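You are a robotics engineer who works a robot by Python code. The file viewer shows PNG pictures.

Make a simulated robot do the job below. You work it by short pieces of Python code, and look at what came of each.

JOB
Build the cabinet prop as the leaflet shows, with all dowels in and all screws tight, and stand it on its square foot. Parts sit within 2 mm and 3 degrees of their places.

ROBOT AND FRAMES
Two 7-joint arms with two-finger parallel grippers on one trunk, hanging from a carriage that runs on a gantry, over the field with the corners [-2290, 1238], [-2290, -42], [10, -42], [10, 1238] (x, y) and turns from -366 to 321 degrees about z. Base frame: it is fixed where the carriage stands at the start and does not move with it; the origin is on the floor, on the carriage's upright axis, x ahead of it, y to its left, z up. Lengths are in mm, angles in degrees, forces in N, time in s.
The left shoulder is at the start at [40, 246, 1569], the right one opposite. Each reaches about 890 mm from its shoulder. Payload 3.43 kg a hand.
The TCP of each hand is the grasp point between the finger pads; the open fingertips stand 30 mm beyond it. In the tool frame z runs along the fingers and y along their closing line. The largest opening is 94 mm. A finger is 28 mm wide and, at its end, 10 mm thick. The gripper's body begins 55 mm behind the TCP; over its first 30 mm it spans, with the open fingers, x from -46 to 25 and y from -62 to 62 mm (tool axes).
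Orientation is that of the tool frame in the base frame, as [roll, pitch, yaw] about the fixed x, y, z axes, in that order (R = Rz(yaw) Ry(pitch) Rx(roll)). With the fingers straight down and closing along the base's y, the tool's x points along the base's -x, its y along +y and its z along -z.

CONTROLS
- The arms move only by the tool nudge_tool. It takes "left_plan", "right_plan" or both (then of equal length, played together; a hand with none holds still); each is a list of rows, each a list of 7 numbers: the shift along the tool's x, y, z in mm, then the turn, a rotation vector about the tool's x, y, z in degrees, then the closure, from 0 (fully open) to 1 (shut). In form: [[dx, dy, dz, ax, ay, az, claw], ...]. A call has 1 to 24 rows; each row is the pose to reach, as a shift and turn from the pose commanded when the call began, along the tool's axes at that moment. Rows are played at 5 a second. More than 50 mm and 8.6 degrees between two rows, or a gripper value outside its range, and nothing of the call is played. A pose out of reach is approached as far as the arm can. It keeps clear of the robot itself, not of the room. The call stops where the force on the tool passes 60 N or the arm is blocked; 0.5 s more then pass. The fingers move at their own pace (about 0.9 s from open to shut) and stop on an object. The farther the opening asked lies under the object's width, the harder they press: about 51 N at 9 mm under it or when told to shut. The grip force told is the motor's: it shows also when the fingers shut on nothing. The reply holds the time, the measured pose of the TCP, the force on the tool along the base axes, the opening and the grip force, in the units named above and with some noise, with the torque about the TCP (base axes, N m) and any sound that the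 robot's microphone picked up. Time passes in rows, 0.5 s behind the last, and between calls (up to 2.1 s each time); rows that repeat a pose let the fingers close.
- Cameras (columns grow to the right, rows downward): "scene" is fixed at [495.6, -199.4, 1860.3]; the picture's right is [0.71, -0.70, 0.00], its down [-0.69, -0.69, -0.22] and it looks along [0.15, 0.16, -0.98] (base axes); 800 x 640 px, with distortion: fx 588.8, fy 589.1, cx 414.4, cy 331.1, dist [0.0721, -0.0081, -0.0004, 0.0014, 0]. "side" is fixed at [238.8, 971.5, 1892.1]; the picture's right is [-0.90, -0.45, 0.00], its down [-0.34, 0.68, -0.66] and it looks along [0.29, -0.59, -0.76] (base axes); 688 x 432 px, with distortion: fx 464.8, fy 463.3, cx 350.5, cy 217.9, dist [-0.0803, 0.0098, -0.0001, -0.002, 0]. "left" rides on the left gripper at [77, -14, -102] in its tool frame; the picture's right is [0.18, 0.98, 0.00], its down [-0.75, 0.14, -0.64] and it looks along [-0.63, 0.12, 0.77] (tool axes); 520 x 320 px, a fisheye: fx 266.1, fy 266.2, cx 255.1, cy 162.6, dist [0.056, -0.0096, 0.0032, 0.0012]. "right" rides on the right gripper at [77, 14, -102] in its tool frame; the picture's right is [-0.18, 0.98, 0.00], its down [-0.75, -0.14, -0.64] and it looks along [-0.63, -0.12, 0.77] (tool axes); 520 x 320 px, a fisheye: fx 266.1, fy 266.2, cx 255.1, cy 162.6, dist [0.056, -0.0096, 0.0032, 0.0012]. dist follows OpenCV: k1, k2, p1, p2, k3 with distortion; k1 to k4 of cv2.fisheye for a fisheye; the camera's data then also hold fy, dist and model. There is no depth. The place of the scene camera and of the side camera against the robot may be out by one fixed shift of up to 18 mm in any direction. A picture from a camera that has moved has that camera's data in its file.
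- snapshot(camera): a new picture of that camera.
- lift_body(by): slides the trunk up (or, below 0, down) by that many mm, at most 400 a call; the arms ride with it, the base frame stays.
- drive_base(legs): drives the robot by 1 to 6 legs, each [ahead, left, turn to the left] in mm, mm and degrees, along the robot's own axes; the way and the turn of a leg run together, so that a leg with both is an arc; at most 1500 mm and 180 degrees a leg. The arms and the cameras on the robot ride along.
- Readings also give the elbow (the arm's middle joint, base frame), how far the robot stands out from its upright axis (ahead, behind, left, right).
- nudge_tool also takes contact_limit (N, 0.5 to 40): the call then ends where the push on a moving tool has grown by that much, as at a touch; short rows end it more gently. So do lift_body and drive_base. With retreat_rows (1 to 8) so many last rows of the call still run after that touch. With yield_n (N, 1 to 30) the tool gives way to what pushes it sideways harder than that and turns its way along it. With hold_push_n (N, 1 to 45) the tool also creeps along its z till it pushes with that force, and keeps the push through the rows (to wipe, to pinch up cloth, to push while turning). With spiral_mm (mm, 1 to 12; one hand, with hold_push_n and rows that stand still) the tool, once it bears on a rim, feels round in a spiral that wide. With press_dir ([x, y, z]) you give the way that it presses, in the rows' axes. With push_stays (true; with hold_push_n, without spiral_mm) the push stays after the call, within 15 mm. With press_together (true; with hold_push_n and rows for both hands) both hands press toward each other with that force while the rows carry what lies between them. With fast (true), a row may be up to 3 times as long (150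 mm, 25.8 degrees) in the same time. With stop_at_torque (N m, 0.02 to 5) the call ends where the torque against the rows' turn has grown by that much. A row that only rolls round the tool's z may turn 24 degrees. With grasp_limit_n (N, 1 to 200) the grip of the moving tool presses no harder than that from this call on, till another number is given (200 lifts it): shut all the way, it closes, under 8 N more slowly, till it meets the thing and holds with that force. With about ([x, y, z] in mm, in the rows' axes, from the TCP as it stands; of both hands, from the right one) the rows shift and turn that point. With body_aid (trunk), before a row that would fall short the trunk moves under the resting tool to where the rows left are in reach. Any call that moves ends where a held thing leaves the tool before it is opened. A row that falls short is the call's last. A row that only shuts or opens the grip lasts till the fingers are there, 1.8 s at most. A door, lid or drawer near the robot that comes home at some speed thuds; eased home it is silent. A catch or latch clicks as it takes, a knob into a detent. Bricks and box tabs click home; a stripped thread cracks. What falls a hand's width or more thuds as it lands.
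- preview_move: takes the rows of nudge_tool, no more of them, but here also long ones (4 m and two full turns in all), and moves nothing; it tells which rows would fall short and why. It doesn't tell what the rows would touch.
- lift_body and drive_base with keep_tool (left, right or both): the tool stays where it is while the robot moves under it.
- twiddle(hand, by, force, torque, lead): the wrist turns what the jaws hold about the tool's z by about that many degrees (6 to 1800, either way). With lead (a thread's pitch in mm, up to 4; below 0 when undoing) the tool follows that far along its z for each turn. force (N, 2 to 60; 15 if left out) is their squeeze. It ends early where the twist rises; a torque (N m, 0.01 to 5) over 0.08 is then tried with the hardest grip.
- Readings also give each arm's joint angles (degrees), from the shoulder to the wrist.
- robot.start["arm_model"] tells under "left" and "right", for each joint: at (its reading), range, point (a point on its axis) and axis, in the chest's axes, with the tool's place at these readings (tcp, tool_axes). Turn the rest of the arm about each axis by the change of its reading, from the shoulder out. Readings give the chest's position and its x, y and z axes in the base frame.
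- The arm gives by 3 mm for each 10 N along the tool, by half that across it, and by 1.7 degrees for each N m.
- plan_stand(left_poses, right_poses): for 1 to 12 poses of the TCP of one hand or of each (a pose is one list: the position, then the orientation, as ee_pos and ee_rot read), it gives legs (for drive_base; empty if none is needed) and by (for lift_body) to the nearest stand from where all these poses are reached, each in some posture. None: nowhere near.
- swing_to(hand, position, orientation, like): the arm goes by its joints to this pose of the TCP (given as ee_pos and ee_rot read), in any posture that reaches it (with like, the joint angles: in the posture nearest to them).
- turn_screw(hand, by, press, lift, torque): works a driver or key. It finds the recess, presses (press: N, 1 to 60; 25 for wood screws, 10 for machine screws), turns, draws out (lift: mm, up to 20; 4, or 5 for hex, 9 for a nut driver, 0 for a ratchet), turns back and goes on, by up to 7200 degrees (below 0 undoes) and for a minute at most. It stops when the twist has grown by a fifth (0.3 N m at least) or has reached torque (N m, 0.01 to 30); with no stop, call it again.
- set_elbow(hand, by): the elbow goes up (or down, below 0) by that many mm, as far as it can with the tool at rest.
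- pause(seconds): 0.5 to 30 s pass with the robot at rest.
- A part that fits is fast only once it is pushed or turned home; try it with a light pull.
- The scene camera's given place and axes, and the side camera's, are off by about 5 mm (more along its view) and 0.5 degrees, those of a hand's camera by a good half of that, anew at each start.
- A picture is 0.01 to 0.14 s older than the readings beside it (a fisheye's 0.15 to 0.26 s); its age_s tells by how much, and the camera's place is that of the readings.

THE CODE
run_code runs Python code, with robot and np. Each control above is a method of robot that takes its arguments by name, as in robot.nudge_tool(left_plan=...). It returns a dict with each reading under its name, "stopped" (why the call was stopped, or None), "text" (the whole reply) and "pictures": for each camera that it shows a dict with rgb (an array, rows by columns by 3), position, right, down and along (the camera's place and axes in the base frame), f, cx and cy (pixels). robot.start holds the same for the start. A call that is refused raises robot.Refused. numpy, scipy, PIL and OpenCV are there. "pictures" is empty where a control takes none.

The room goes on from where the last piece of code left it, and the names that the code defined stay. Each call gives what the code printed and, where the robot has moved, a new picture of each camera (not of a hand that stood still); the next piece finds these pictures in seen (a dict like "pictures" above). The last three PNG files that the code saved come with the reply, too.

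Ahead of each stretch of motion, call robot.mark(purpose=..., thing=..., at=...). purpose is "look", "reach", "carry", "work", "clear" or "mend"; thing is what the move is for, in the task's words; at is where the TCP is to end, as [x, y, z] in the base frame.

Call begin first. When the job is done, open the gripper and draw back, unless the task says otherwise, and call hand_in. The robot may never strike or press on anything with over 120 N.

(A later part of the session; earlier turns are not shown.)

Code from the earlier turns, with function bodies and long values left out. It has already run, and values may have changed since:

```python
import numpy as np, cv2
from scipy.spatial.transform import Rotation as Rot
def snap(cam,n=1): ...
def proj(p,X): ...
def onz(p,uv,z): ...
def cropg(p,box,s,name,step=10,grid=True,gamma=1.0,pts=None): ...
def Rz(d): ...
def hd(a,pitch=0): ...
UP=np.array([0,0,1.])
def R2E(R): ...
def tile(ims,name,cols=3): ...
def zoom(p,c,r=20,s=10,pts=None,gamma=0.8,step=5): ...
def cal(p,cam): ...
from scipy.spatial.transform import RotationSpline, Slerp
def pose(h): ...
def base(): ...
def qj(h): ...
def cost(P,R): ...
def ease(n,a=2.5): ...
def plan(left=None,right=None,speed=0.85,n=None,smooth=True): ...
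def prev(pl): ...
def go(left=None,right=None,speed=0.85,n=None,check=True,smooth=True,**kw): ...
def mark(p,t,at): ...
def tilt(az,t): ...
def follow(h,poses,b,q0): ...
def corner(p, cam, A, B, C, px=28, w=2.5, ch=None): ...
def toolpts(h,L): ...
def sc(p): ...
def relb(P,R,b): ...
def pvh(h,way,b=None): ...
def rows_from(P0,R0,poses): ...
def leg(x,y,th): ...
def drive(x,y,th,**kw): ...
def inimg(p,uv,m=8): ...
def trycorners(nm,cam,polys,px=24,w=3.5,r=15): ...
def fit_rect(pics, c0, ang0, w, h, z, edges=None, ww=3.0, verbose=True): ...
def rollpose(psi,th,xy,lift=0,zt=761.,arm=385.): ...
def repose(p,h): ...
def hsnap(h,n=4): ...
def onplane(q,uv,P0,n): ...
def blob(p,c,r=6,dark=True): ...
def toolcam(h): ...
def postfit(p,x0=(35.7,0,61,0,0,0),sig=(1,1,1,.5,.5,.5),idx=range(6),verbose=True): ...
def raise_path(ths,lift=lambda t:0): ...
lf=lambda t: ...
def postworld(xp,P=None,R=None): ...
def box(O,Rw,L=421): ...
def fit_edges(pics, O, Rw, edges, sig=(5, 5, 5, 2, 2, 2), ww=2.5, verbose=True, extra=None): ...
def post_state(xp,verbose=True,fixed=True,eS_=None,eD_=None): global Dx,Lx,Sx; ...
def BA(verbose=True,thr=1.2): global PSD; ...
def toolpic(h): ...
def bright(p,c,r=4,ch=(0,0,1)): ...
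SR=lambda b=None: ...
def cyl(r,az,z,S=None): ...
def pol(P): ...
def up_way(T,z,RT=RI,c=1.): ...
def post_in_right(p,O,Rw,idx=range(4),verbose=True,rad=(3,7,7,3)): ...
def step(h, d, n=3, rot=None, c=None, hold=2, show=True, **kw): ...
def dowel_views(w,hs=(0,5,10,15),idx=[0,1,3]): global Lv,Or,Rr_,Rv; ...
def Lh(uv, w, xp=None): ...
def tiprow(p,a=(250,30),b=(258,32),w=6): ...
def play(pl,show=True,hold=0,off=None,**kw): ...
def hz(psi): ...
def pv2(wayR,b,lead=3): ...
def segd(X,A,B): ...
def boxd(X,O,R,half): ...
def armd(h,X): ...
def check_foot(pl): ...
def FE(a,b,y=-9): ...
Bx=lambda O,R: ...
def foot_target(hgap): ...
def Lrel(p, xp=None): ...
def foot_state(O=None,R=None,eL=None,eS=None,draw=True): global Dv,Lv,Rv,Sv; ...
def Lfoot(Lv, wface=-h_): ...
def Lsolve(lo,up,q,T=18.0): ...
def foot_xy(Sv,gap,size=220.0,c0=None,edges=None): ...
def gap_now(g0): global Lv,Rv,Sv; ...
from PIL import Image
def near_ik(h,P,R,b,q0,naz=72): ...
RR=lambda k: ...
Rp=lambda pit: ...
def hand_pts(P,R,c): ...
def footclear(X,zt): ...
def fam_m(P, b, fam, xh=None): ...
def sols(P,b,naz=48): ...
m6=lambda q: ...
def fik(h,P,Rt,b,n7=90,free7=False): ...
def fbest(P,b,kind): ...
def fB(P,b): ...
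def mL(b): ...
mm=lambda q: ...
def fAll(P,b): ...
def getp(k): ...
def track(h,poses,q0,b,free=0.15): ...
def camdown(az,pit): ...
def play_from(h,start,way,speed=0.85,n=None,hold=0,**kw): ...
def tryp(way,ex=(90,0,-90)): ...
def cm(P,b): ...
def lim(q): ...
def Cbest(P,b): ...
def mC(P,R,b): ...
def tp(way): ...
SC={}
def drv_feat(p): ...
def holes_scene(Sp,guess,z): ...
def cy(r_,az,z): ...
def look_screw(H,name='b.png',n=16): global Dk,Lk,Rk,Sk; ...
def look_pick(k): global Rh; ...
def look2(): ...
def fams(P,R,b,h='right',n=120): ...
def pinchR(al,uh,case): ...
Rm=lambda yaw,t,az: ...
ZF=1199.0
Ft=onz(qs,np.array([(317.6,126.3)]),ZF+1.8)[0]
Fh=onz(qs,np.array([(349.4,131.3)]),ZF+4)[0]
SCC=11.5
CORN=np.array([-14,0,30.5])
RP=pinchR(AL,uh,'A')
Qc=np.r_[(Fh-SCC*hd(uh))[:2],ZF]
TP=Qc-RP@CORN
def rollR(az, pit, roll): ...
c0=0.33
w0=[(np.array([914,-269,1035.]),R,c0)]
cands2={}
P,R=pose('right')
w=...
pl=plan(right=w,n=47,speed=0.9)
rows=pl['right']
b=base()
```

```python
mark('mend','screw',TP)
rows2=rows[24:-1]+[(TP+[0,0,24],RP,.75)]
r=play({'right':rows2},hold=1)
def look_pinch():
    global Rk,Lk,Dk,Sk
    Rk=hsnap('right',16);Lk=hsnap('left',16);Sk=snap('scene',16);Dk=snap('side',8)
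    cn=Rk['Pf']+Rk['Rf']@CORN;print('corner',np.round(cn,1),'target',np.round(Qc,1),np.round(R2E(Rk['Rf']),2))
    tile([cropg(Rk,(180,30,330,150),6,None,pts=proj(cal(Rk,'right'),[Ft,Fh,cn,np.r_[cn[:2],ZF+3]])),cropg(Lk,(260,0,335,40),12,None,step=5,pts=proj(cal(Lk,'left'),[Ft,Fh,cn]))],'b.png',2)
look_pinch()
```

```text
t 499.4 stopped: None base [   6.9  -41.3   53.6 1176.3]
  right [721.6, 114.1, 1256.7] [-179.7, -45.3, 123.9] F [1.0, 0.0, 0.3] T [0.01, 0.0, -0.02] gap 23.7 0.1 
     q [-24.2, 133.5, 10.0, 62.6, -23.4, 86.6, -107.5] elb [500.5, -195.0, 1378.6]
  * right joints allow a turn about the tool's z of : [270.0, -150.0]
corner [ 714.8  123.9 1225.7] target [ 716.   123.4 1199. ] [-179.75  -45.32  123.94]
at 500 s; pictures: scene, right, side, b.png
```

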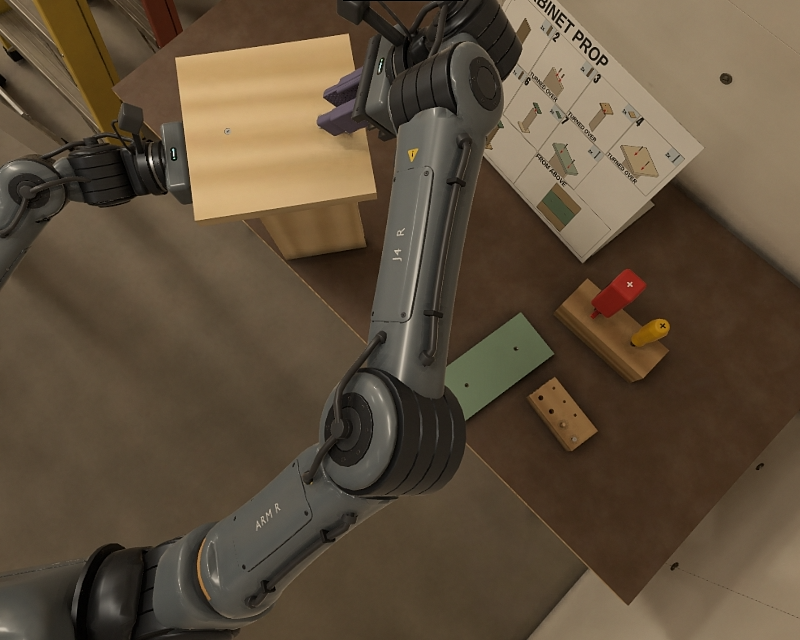

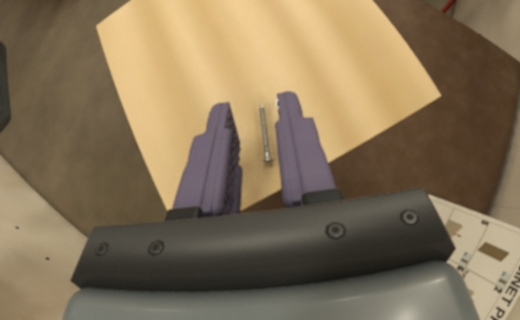

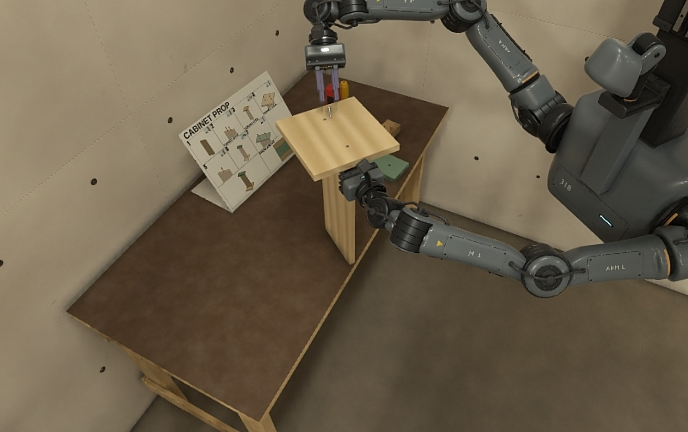

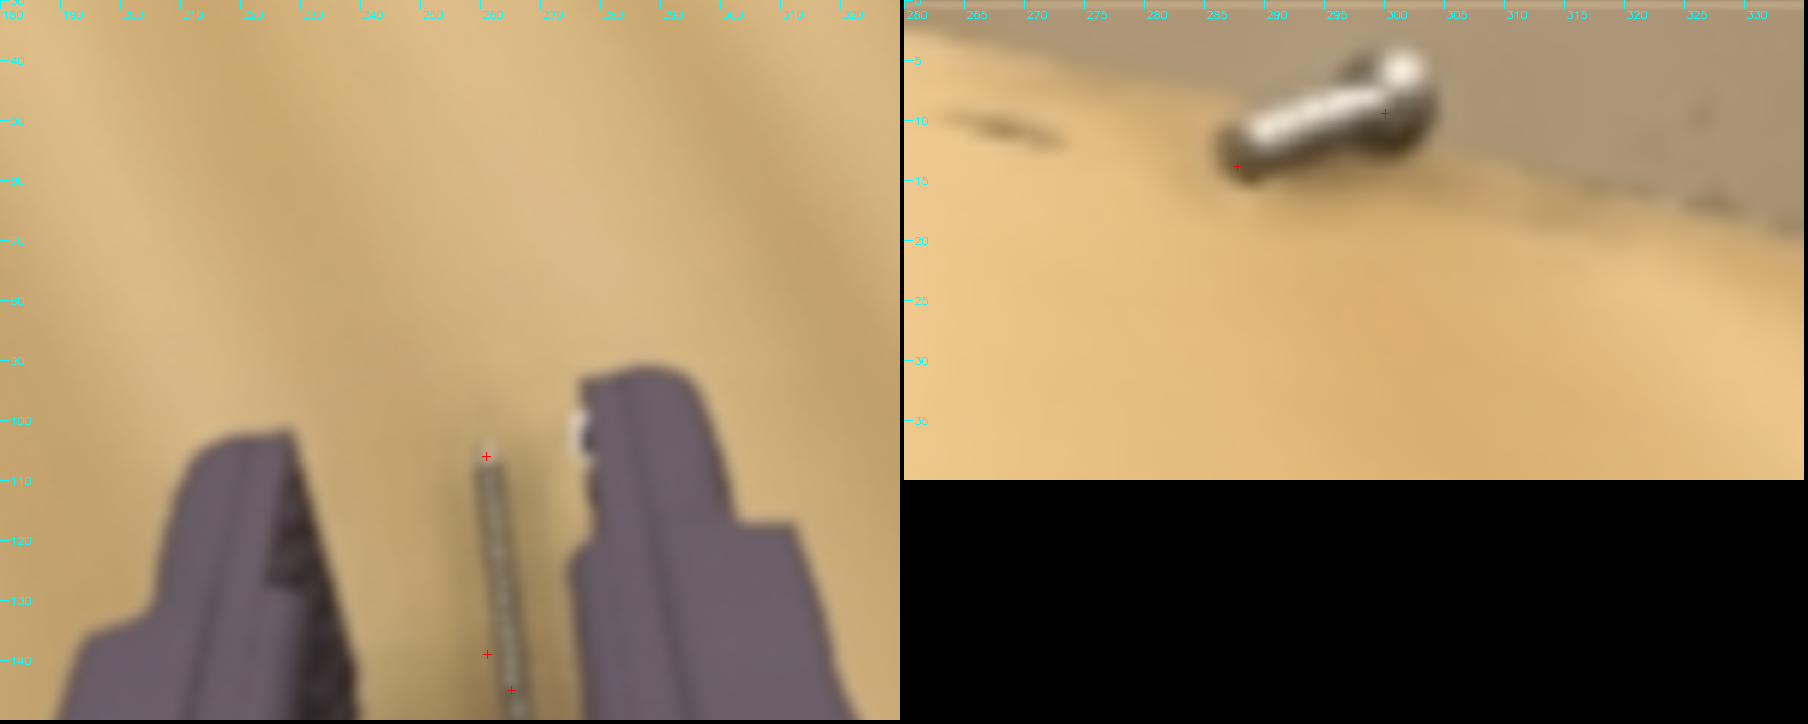

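```python
qk=cal(Rk,'right');Image.fromarray(cropg(Rk,(235,90,295,175),12,None,step=5,pts=proj(qk,[Ft,Fh]))).save('c.png')
print(proj(qk,[Ft,Fh]))
```

```text
[[261.01 106.02]
 [268.62 163.  ]]
at 500 s; pictures: c.png
```

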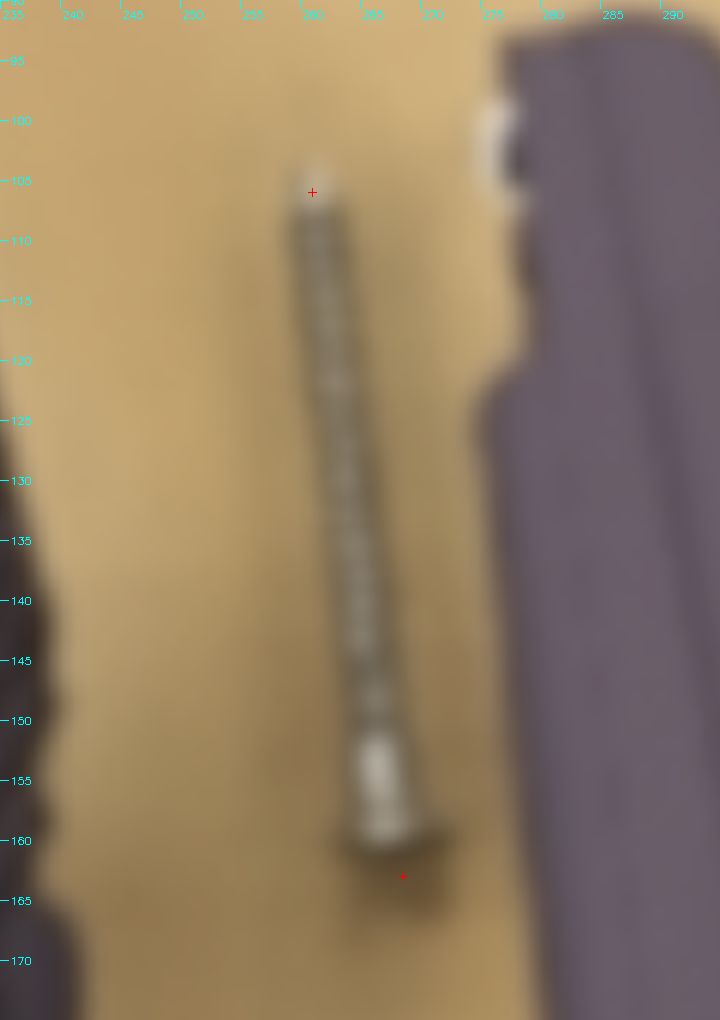

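```python
Ft2=onz(qk,np.array([(260.8,103.6)]),ZF+1.8)[0];Fh2=onz(qk,np.array([(267.4,160.7)]),ZF+4)[0];u=Fh2-Ft2;uh2=np.degrees(np.arctan2(u[1],u[0]));print(Ft2,Fh2,np.linalg.norm(u),uh2)
Qc=np.r_[(Fh2-SCC*hd(uh2))[:2],ZF];cn=Rk['Pf']+Rk['Rf']@CORN;d=Qc-cn;print(d)
mark('mend','screw',pose('right')[0]+d)
P,R=pose('right')
rows=[(P+np.r_[d[:2]*min(1,k*1.5),(d[2]+3)*k],R,0.75+0.05*k) for k in ease(4)[0]]+[(P+d+[0,0,z],R,0.8) for z in (2,1,0,-1,-2,-3,-4)]
r=play({'right':rows},contact_limit=2.5)
look_pinch()
```

```text
[ 698.87  148.98 1200.8 ] [ 720.99  114.91 1203.  ] 40.68299030536498 -57.00463169854852
[ -0.02   0.7  -26.69]
t 502.3 stopped: stopped in row 10 (right hand): the force on the tool changed by as much as was asked; the commanded pose now lies on the row's line, as far along as the tool got base [   6.9  -41.3   53.6 1176.2]
  right [724.5, 112.9, 1228.6] [-179.7, -45.3, 123.9] F [0.2, 0.9, 1.3] T [-0.01, -0.01, 0.01] gap 19.2 0.2 
     q [-24.6, 131.6, 9.6, 65.5, -22.4, 83.5, -107.9] elb [504.4, -201.1, 1372.6]
  * right joints allow a turn about the tool's z of : [280.0, -160.0]
  * stopped in row 10 (right hand) : the force on the tool changed by as much as was asked; the commanded pose now lies on the row's line, as far along as the tool got
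corner [ 717.5  123.2 1197.6] target [ 714.7  124.6 1199. ] [-179.74  -45.34  123.9 ]
at 502 s; pictures: scene, right, side, b.png
```

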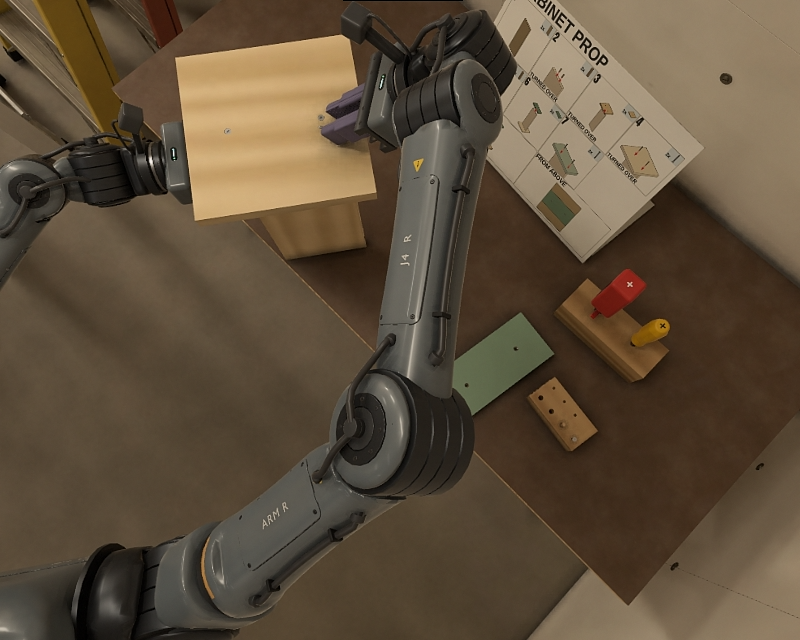

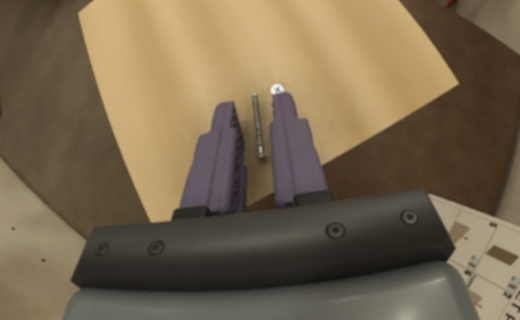

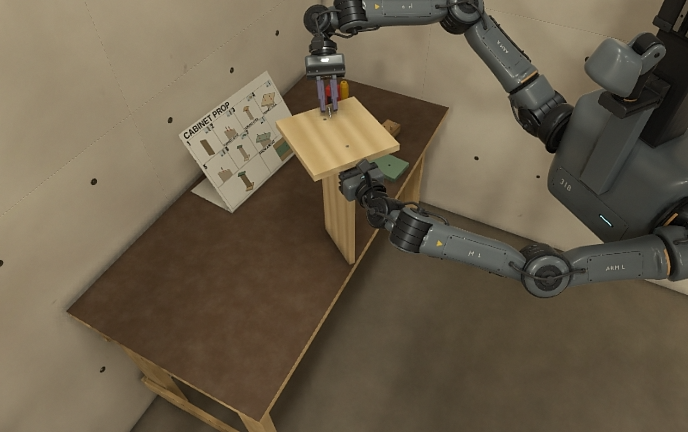

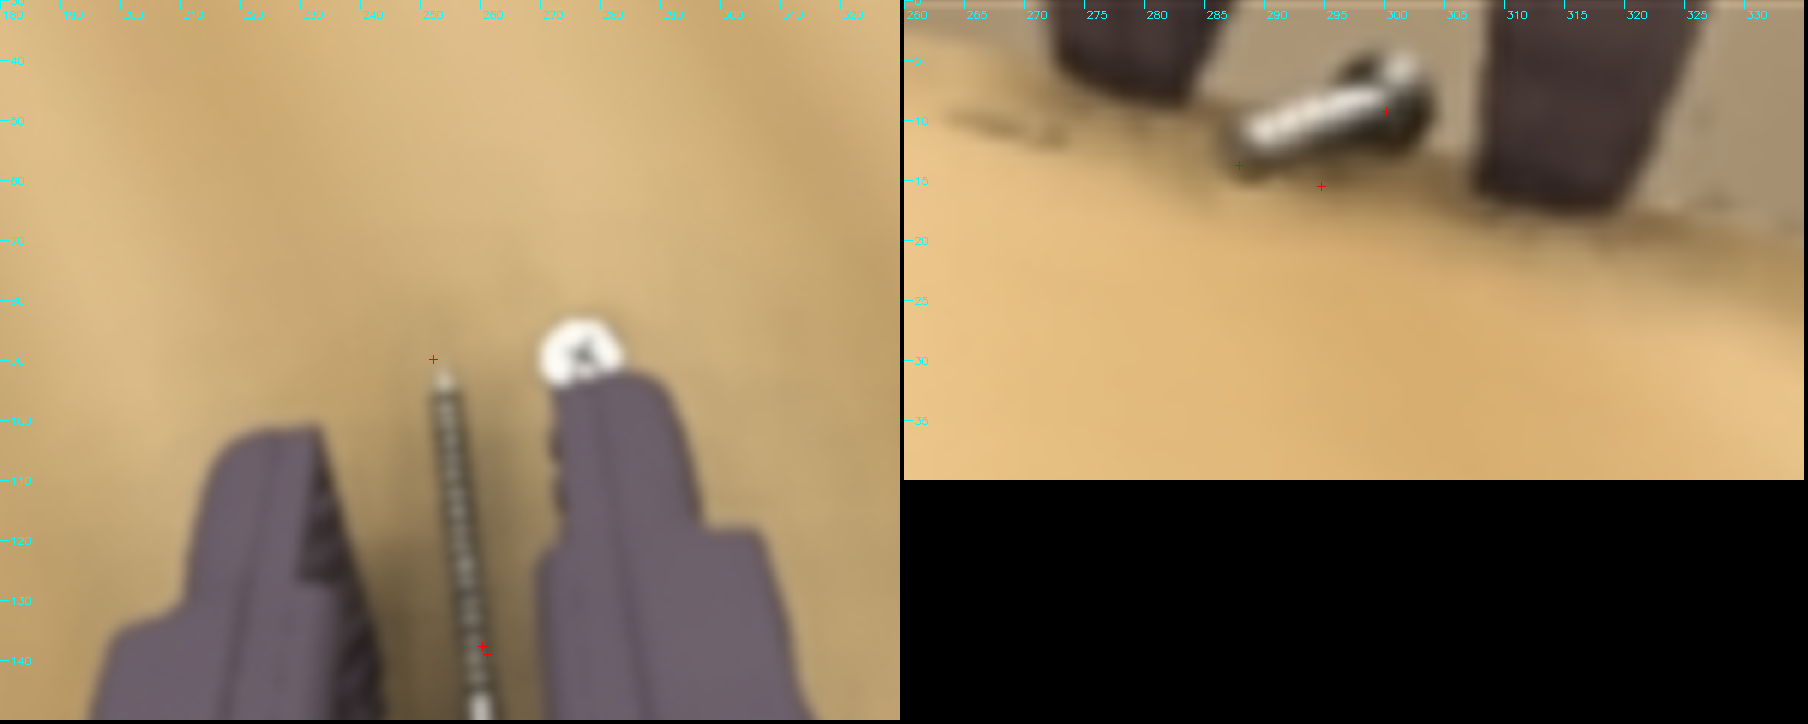

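```python
P,R=pose('right')
r=play({'right':[(P,R,0.9),(P,R,1.0)]},hold=2,grasp_limit_n=16)
look_pinch()
Image.fromarray(cropg(Rk,(225,80,295,175),10,None,step=5)).save('c.png')
```

```text
t 505.4 stopped: None base [   6.9  -41.3   53.6 1176.3]
  right [722.2, 115.0, 1230.7] [-179.7, -45.3, 123.9] F [0.4, -0.1, 0.5] T [0.02, 0.02, -0.02] gap 2.8 18.2 
     q [-24.3, 131.6, 9.4, 65.8, -22.4, 83.4, -108.0] elb [506.9, -198.8, 1368.5]
  * left_mean force : [0.25, -0.2, 0.02]
  * right_mean force : [0.08, -0.09, 0.05]
  * right joints allow a turn about the tool's z of : [280.0, -160.0]
corner [ 715.4  124.8 1199.3] target [ 714.7  124.6 1199. ] [-179.72  -45.35  123.94]
at 505 s; pictures: scene, right, side, b.png, c.png
```

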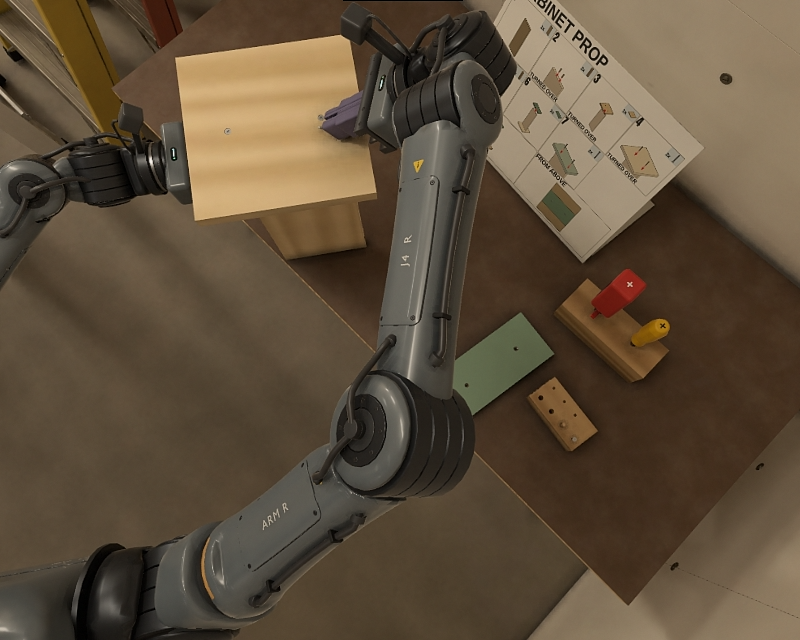

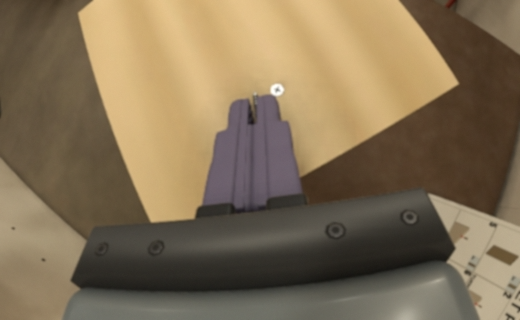

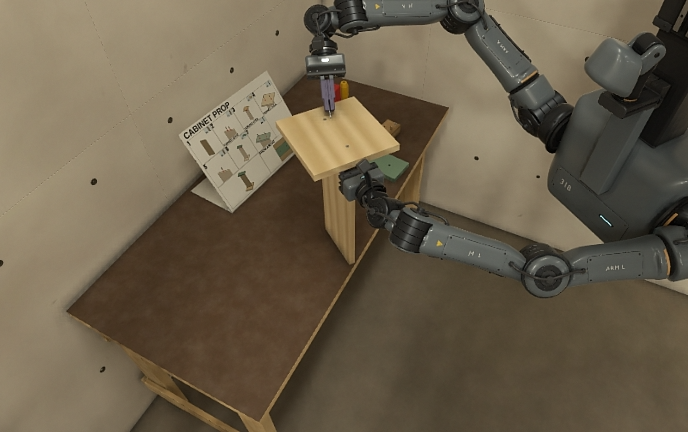

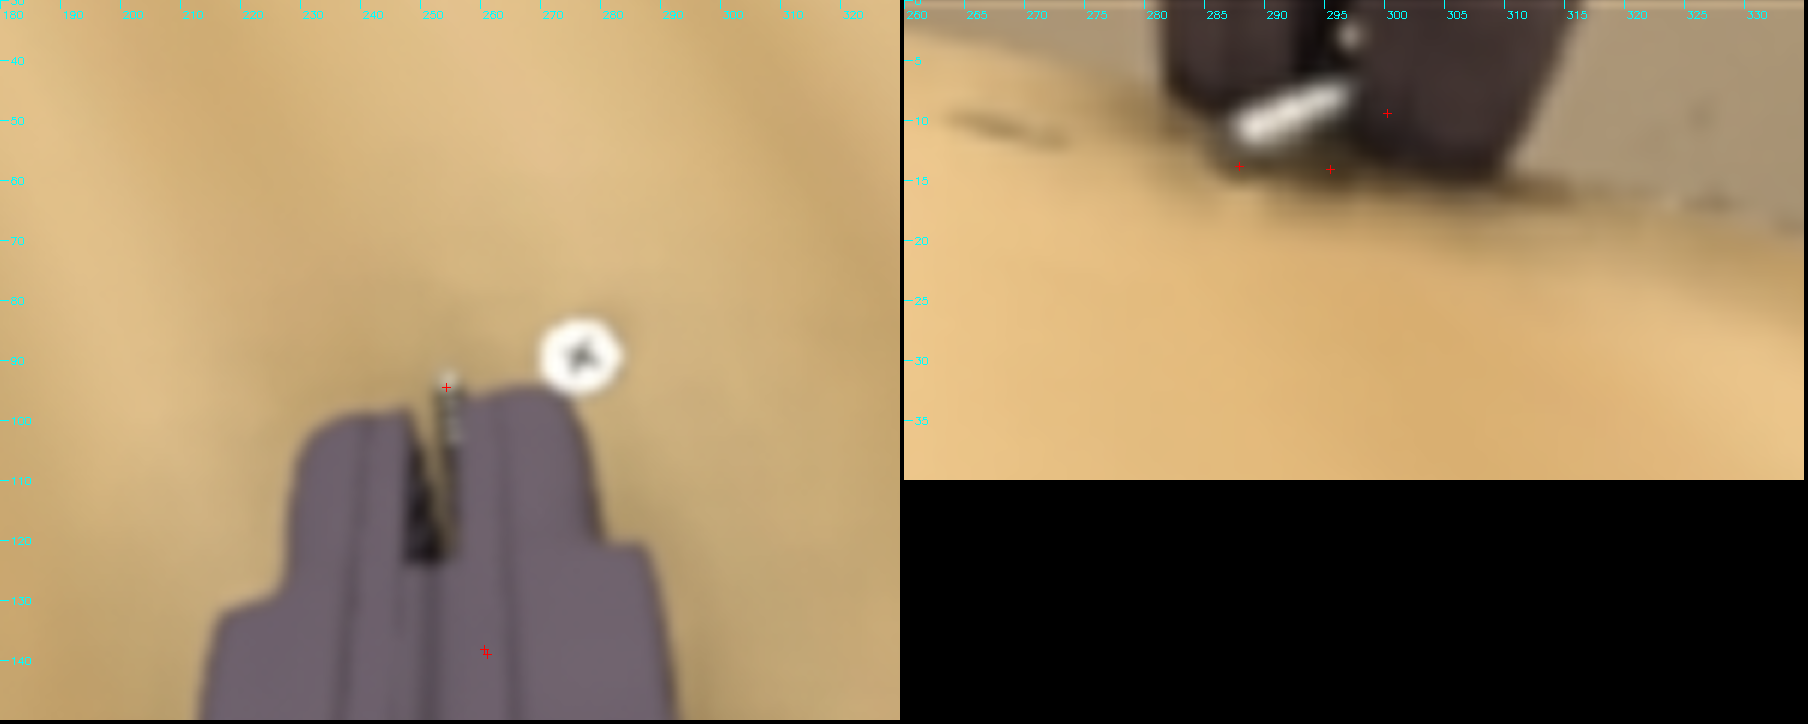

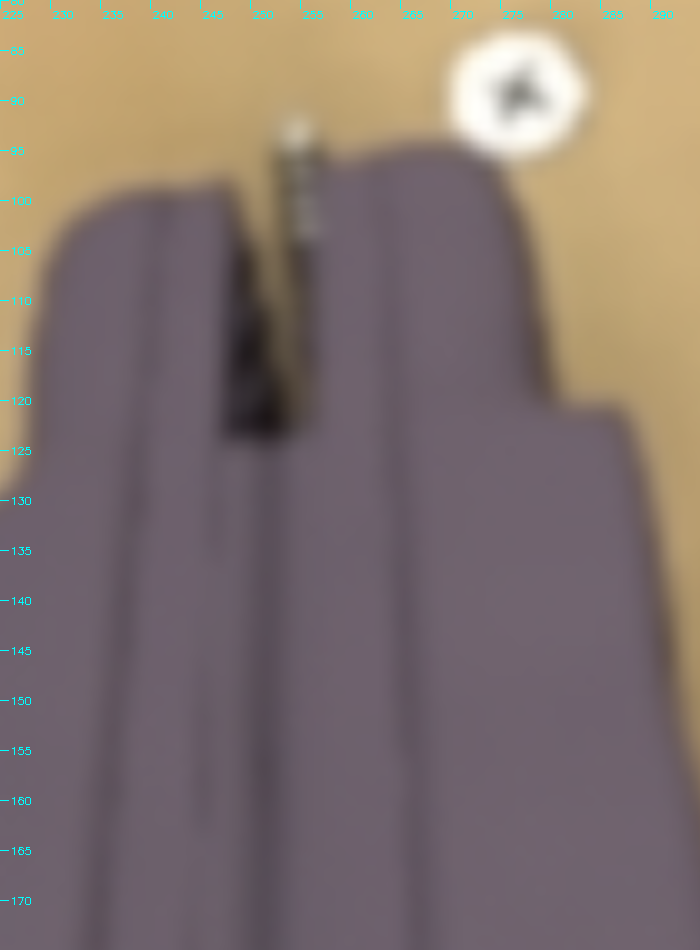

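```python
qt=toolcam('right');Rk_=Rk['Rf'];upt=Rk_.T@UP
Ttip=onplane(qt,np.array([(254.5,90.8)]),CORN+upt*1.6,upt)[0];print('tip in tool',Ttip)
ht=np.array([Rk_[0,2],Rk_[1,2],0]);ht/=np.linalg.norm(ht);sd=Rk_.T@(ht*np.cos(np.radians(3.1))-UP*np.sin(np.radians(3.1)));print('dir',sd,np.degrees(np.arctan2(sd[0],sd[2])))
beta=np.degrees(np.arctan2(sd[0],sd[2]))
def insR(az): return camdown(az,-(90-beta))
print(insR(0)@sd)
Sq=snap('scene',16);qs=cal(Sq,'scene');BH={}
for k in ('s1','s2','s3'):
    uv=bright(Sq,proj(qs,[np.r_[SC[k][:2],795.5]])[0],r=4,ch=(-1,-1,0));BH[k]=onz(qs,uv[None],795.5)[0];print(k,np.round(BH[k],1))
b=base();P,R=pose('right')
for az in (-90,-56,-30,0,30,60):
    Ri=insR(az);T=BH['s1']+[0,0,12]-Ri@Ttip
    s=fik('right',T,Ri,b,72);o=[]
    for m in (s[:,5]>0,s[:,5]<=0):
        if m.any(): o.append(np.round(s[m][s[m][:,7].argmax()]).astype(int))
    way=[(P+[0,0,30],R,1.),([770,10,1250],Slerp([0,1],Rot.from_matrix([R,Ri]))(0.2).as_matrix(),1.),(T+[0,10,60],Slerp([0,1],Rot.from_matrix([R,Ri]))(0.95).as_matrix(),1.),(T,Ri,1.)]
    pl=plan(right=way);print(az,o,len(pl['right']),prev(pl)[:140])
```

```text
tip in tool [ 8.05  0.17 50.55]
dir [ 0.66 -0.    0.75] 41.54485514734612
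[-0. -0. -1.]
s1 [ 768.6 -312.2  795.5]
s2 [ 764.2 -341.7  795.5]
s3 [ 759.7 -371.6  795.5]
-90 [array([  86,   17,  108,   78,   42,   30,  -50,   39,  517,   24, 1146])] 18 right hand would fall short: row 9, 10, 11, 12, 13, 14, 15, 16, 17, 18 (row 9: joint 2, 5 at its end (1 is at the shoulder); short by 21.0 m
-56 [array([ 111,   22,  132,  102,   -2,    0, -105,   15,  522,   -7, 1264]), array([  88,    8,  111,  101,   28,   -4,  -85,   31,  487,   65, 1152])] 18 right hand would fall short: row 8, 9, 10, 11, 12, 13, 14, 15, 16, 17, 18 (row 8: joint 2, 5 at its end (1 is at the shoulder); short by 25.
-30 [array([ -19,   26,   61,  107,  -49,  -80,   85,   35,  321, -325,  896])] 18 every row is in reach
0 [array([ 32,  10,  82, 107,  51, -81, -90,  33, 405, -63, 900])] 19 right hand would fall short: row 11, 12, 13, 14, 15, 16, 17, 18, 19 (row 11: joint 2, 7 at its end (1 is at the shoulder); short by 30.0 mm 
30 [array([   3,  117,  -90,   97,   35,    1,  120,   30,  478, -348, 1304]), array([ -11,  118,  -85,   96,   42,   -2,  125,   29,  499, -319, 1303])] 20 right hand would fall short: row 11, 12, 13, 14, 15, 16, 17, 18, 19, 20 (row 11: joint 2, 7 at its end (1 is at the shoulder); short by 40.0
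60 [array([  14,  109,  -99,   76,   43,   32,  105,   38,  480, -371, 1255])] 22 right hand would fall short: row 15, 16, 17, 18, 19, 20, 21, 22 (row 15: joint 5, 7 at its end (1 is at the shoulder); short by 13.0 mm and
at 505 s; pictures: scene, side
```

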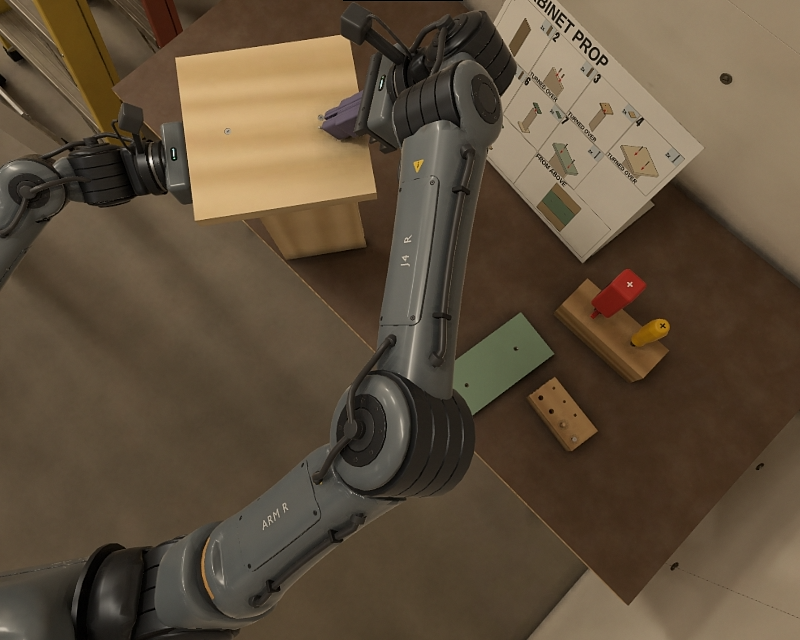

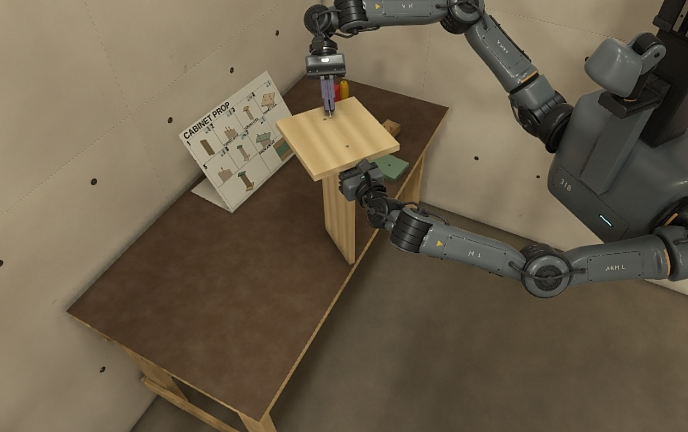

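```python
P,R=pose('right');Ri=insR(0);T=BH['s1']+[0,0,14]-Ri@Ttip;print(T)
def tryp2(way,ex=(70,0,-70)):
    pl=plan(right=way);n=len(pl['right']);idx=np.unique(np.round(np.linspace(0,n-1,24-len(ex))).astype(int));rows=[pl['right'][i] for i in idx]
    Pe,Re,c=rows[-1];rows+=[(Pe,Re@Rz(a),c) for a in ex]
    qs_=track('right',[p[:2] for p in pl['right']],qj('right'),base())
    return n,robot.preview_move(right_plan=rows_from(*pose('right'),rows))['text'][:110],None if qs_[-1] is None else np.round(qs_[-1]).astype(int),min(round(footclear(hand_pts(p,R_,c),ZF)) for p,R_,c in pl['right'][2:])
up=(P+[0,0,28],R,1.)
c3={
 'a':[up,([765,0,1275],rollR(85,-25,140),1.),([770,-150,1150],rollR(35,-10,80),1.),([760,-270,980],rollR(8,-25,20),1.),(T,Ri,1.)],
 'b':[up,([765,0,1275],rollR(85,-25,140),1.),([790,-150,1150],rollR(35,5,80),1.),([790,-270,1000],rollR(5,-10,20),1.),(T,Ri,1.)],
 'c':[up,([765,-10,1270],rollR(80,-30,135),1.),([750,-170,1100],rollR(30,-25,65),1.),([745,-290,920],rollR(5,-40,10),1.),(T,Ri,1.)],
}
for k,w in c3.items(): print(k,tryp2(w))
```

```text
[ 741.11 -312.35  852.67]
a (40, 'every row is in reach', array([  92,  129, -114,  109,  -31,  -27,  110,   18,  345, -474, 1156]), 34)
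b (40, 'every row is in reach', array([  -1,   19,   85,  103,  -76,  -67,   52,    8,  339, -240,  866]), 34)
c (40, 'every row is in reach', array([  84,  126, -111,  109,  -26,  -26,  114,   21,  358, -470, 1184]), 32)
at 505 s; pictures: scene, side
```

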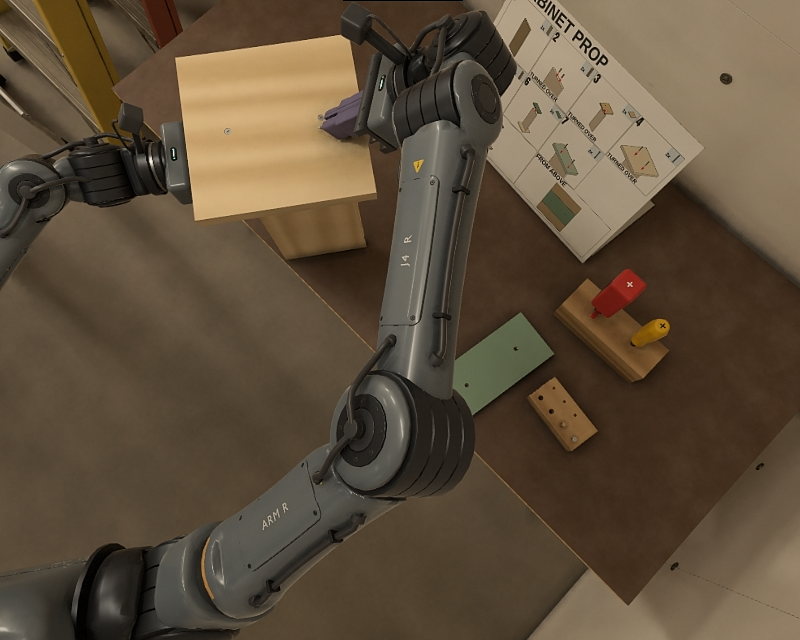

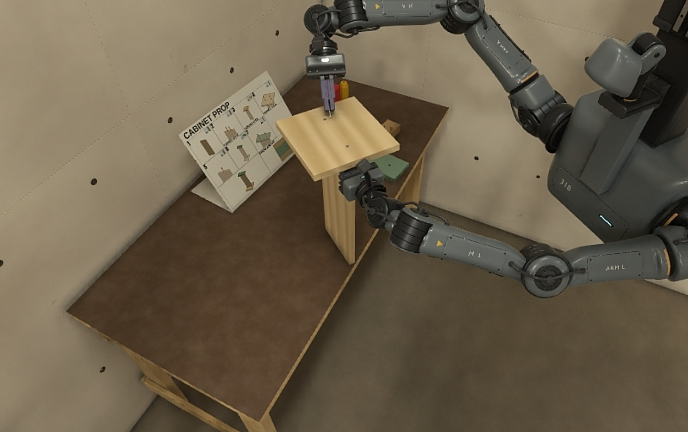

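```python
mark('mend','screw',T)
pl=plan(right=c3['b']);rows=pl['right']
r=play({'right':rows[:21]})
Rk=hsnap('right',6);Image.fromarray(cropg(Rk,(225,70,295,135),10,None,step=5)).save('c.png')
print(prev({'right':rows[21:]}))
```

```text
t 510.1 stopped: None base [   6.9  -41.3   53.6 1176.2]
  right [788.8, -120.0, 1182.8] [-86.1, -4.1, -43.0] F [-1.2, 0.1, -0.4] T [-0.01, 0.0, 0.01] gap 2.8 17.4 
     q [-2.1, 41.4, 73.0, 108.0, -65.3, -7.5, -36.7] elb [430.6, -298.8, 943.8]
  * right joints allow a turn about the tool's z of : [210.0, -150.0]
every row is in reach
at 510 s; pictures: scene, right, side, c.png
```

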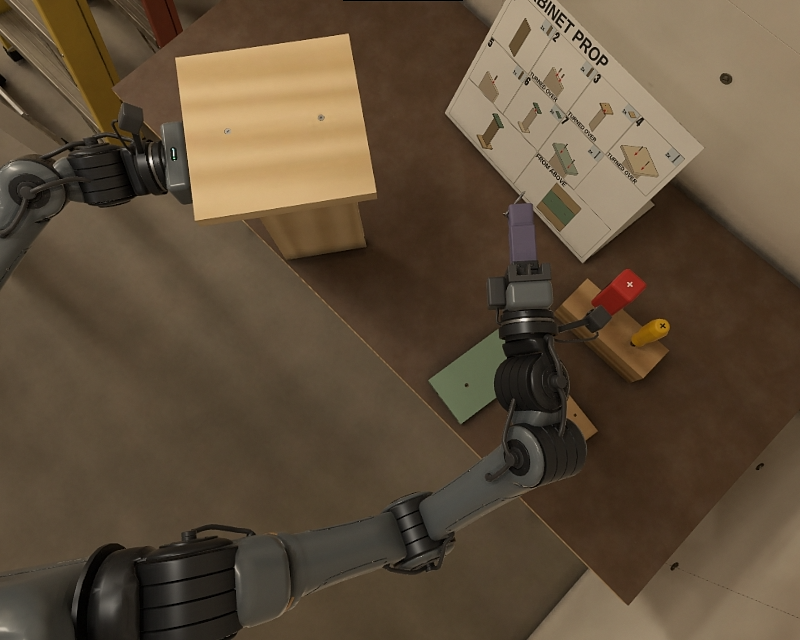

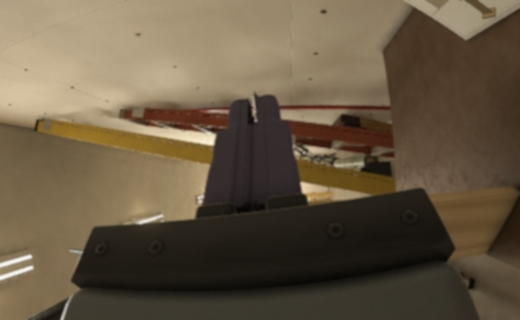

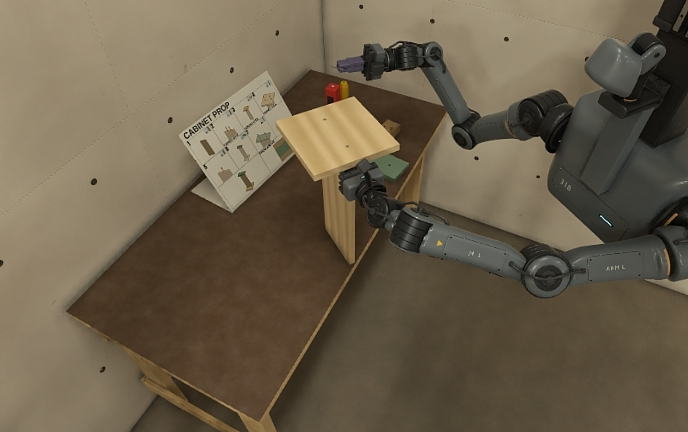

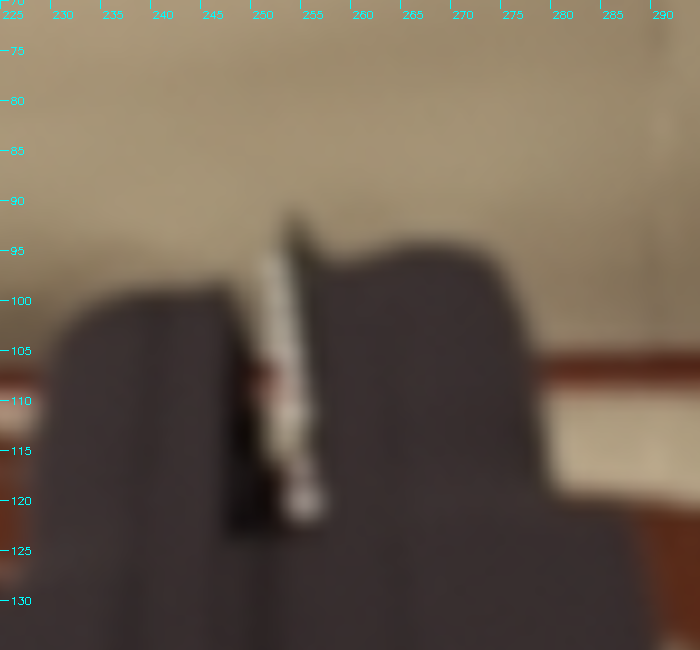

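```python
Sr=snap('scene',24);Rr=hsnap('right',6);qs=cal(Sr,'scene');Pf,Rf_=Rr['Pf'],Rr['Rf']
W=lambda X:Pf+Rf_@np.array(X,float)
pts=proj(qs,[W(Ttip),W(Ttip-40*sd),W([-14,-10,30.5]),W([14,-10,30.5])]);print(pts)
Image.fromarray(cropg(Sr,(495,183,545,228),20,None,step=5,gamma=0.8,pts=pts)).save('c.png')
```

```text
[[525.53 188.42]
 [505.28 213.19]
 [509.25 202.24]
 [532.51 200.67]]
at 510 s; pictures: c.png
```

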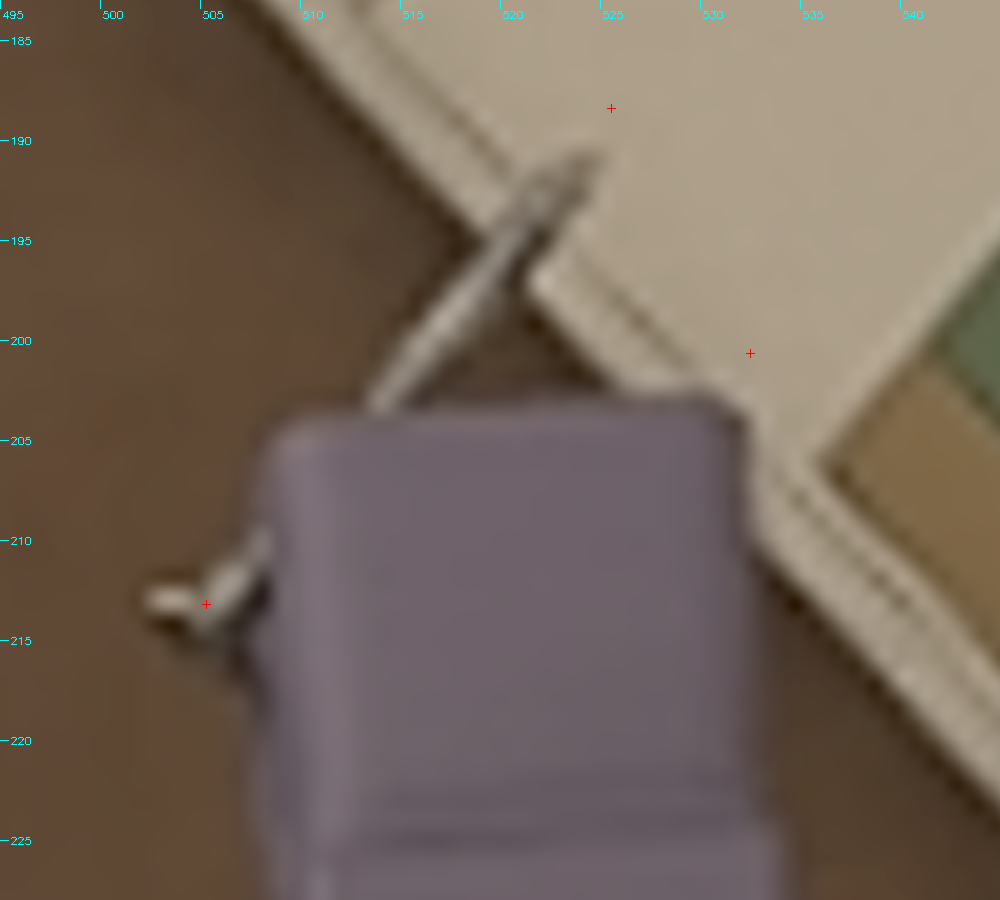

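```python
r=play({'right':rows[21:]},hold=2)
def look_ins(H):
    global Rk,Sk,Dk
    Rk=hsnap('right',16);Sk=snap('scene',16);Dk=snap('side',16)
    st=Rk['Pf']+Rk['Rf']@Ttip;print('tip',np.round(st,1),'hole',np.round(H,1),'dir',np.round(Rk['Rf']@sd,3))
    ims=[]
    for p,c,r_,s in ((Rk,'right',30,12),(Sk,'scene',20,18)):
        q=cal(p,c);uv=proj(q,[H,st,np.r_[st[:2],H[2]]]);ims.append(zoom(p,np.clip(uv[0],r_,9999),r_,s,pts=uv))
    tile(ims,'b.png',2)
look_ins(BH['s1'])
```

```text
t 514.4 stopped: None base [   6.9  -41.3   53.6 1176. ]
  right [741.5, -311.1, 853.5] [-179.7, 41.6, -179.6] F [0.0, 0.1, 0.6] T [-0.03, 0.02, 0.01] gap 2.8 18.4 
     q [16.3, 14.4, 95.3, 103.9, -71.9, -78.2, 27.9] elb [371.7, -148.2, 867.7]
  * left_mean force : [0.5, -0.37, 0.35]
  * right_mean force : [-0.11, -0.09, -0.41]
  * right joints allow a turn about the tool's z of : [360.0, -270.0]
tip [ 769.1 -311.3  810.5] hole [ 768.6 -312.2  795.5] dir [ 0.   -0.01 -1.  ]
at 514 s; pictures: scene, right, side, b.png
```

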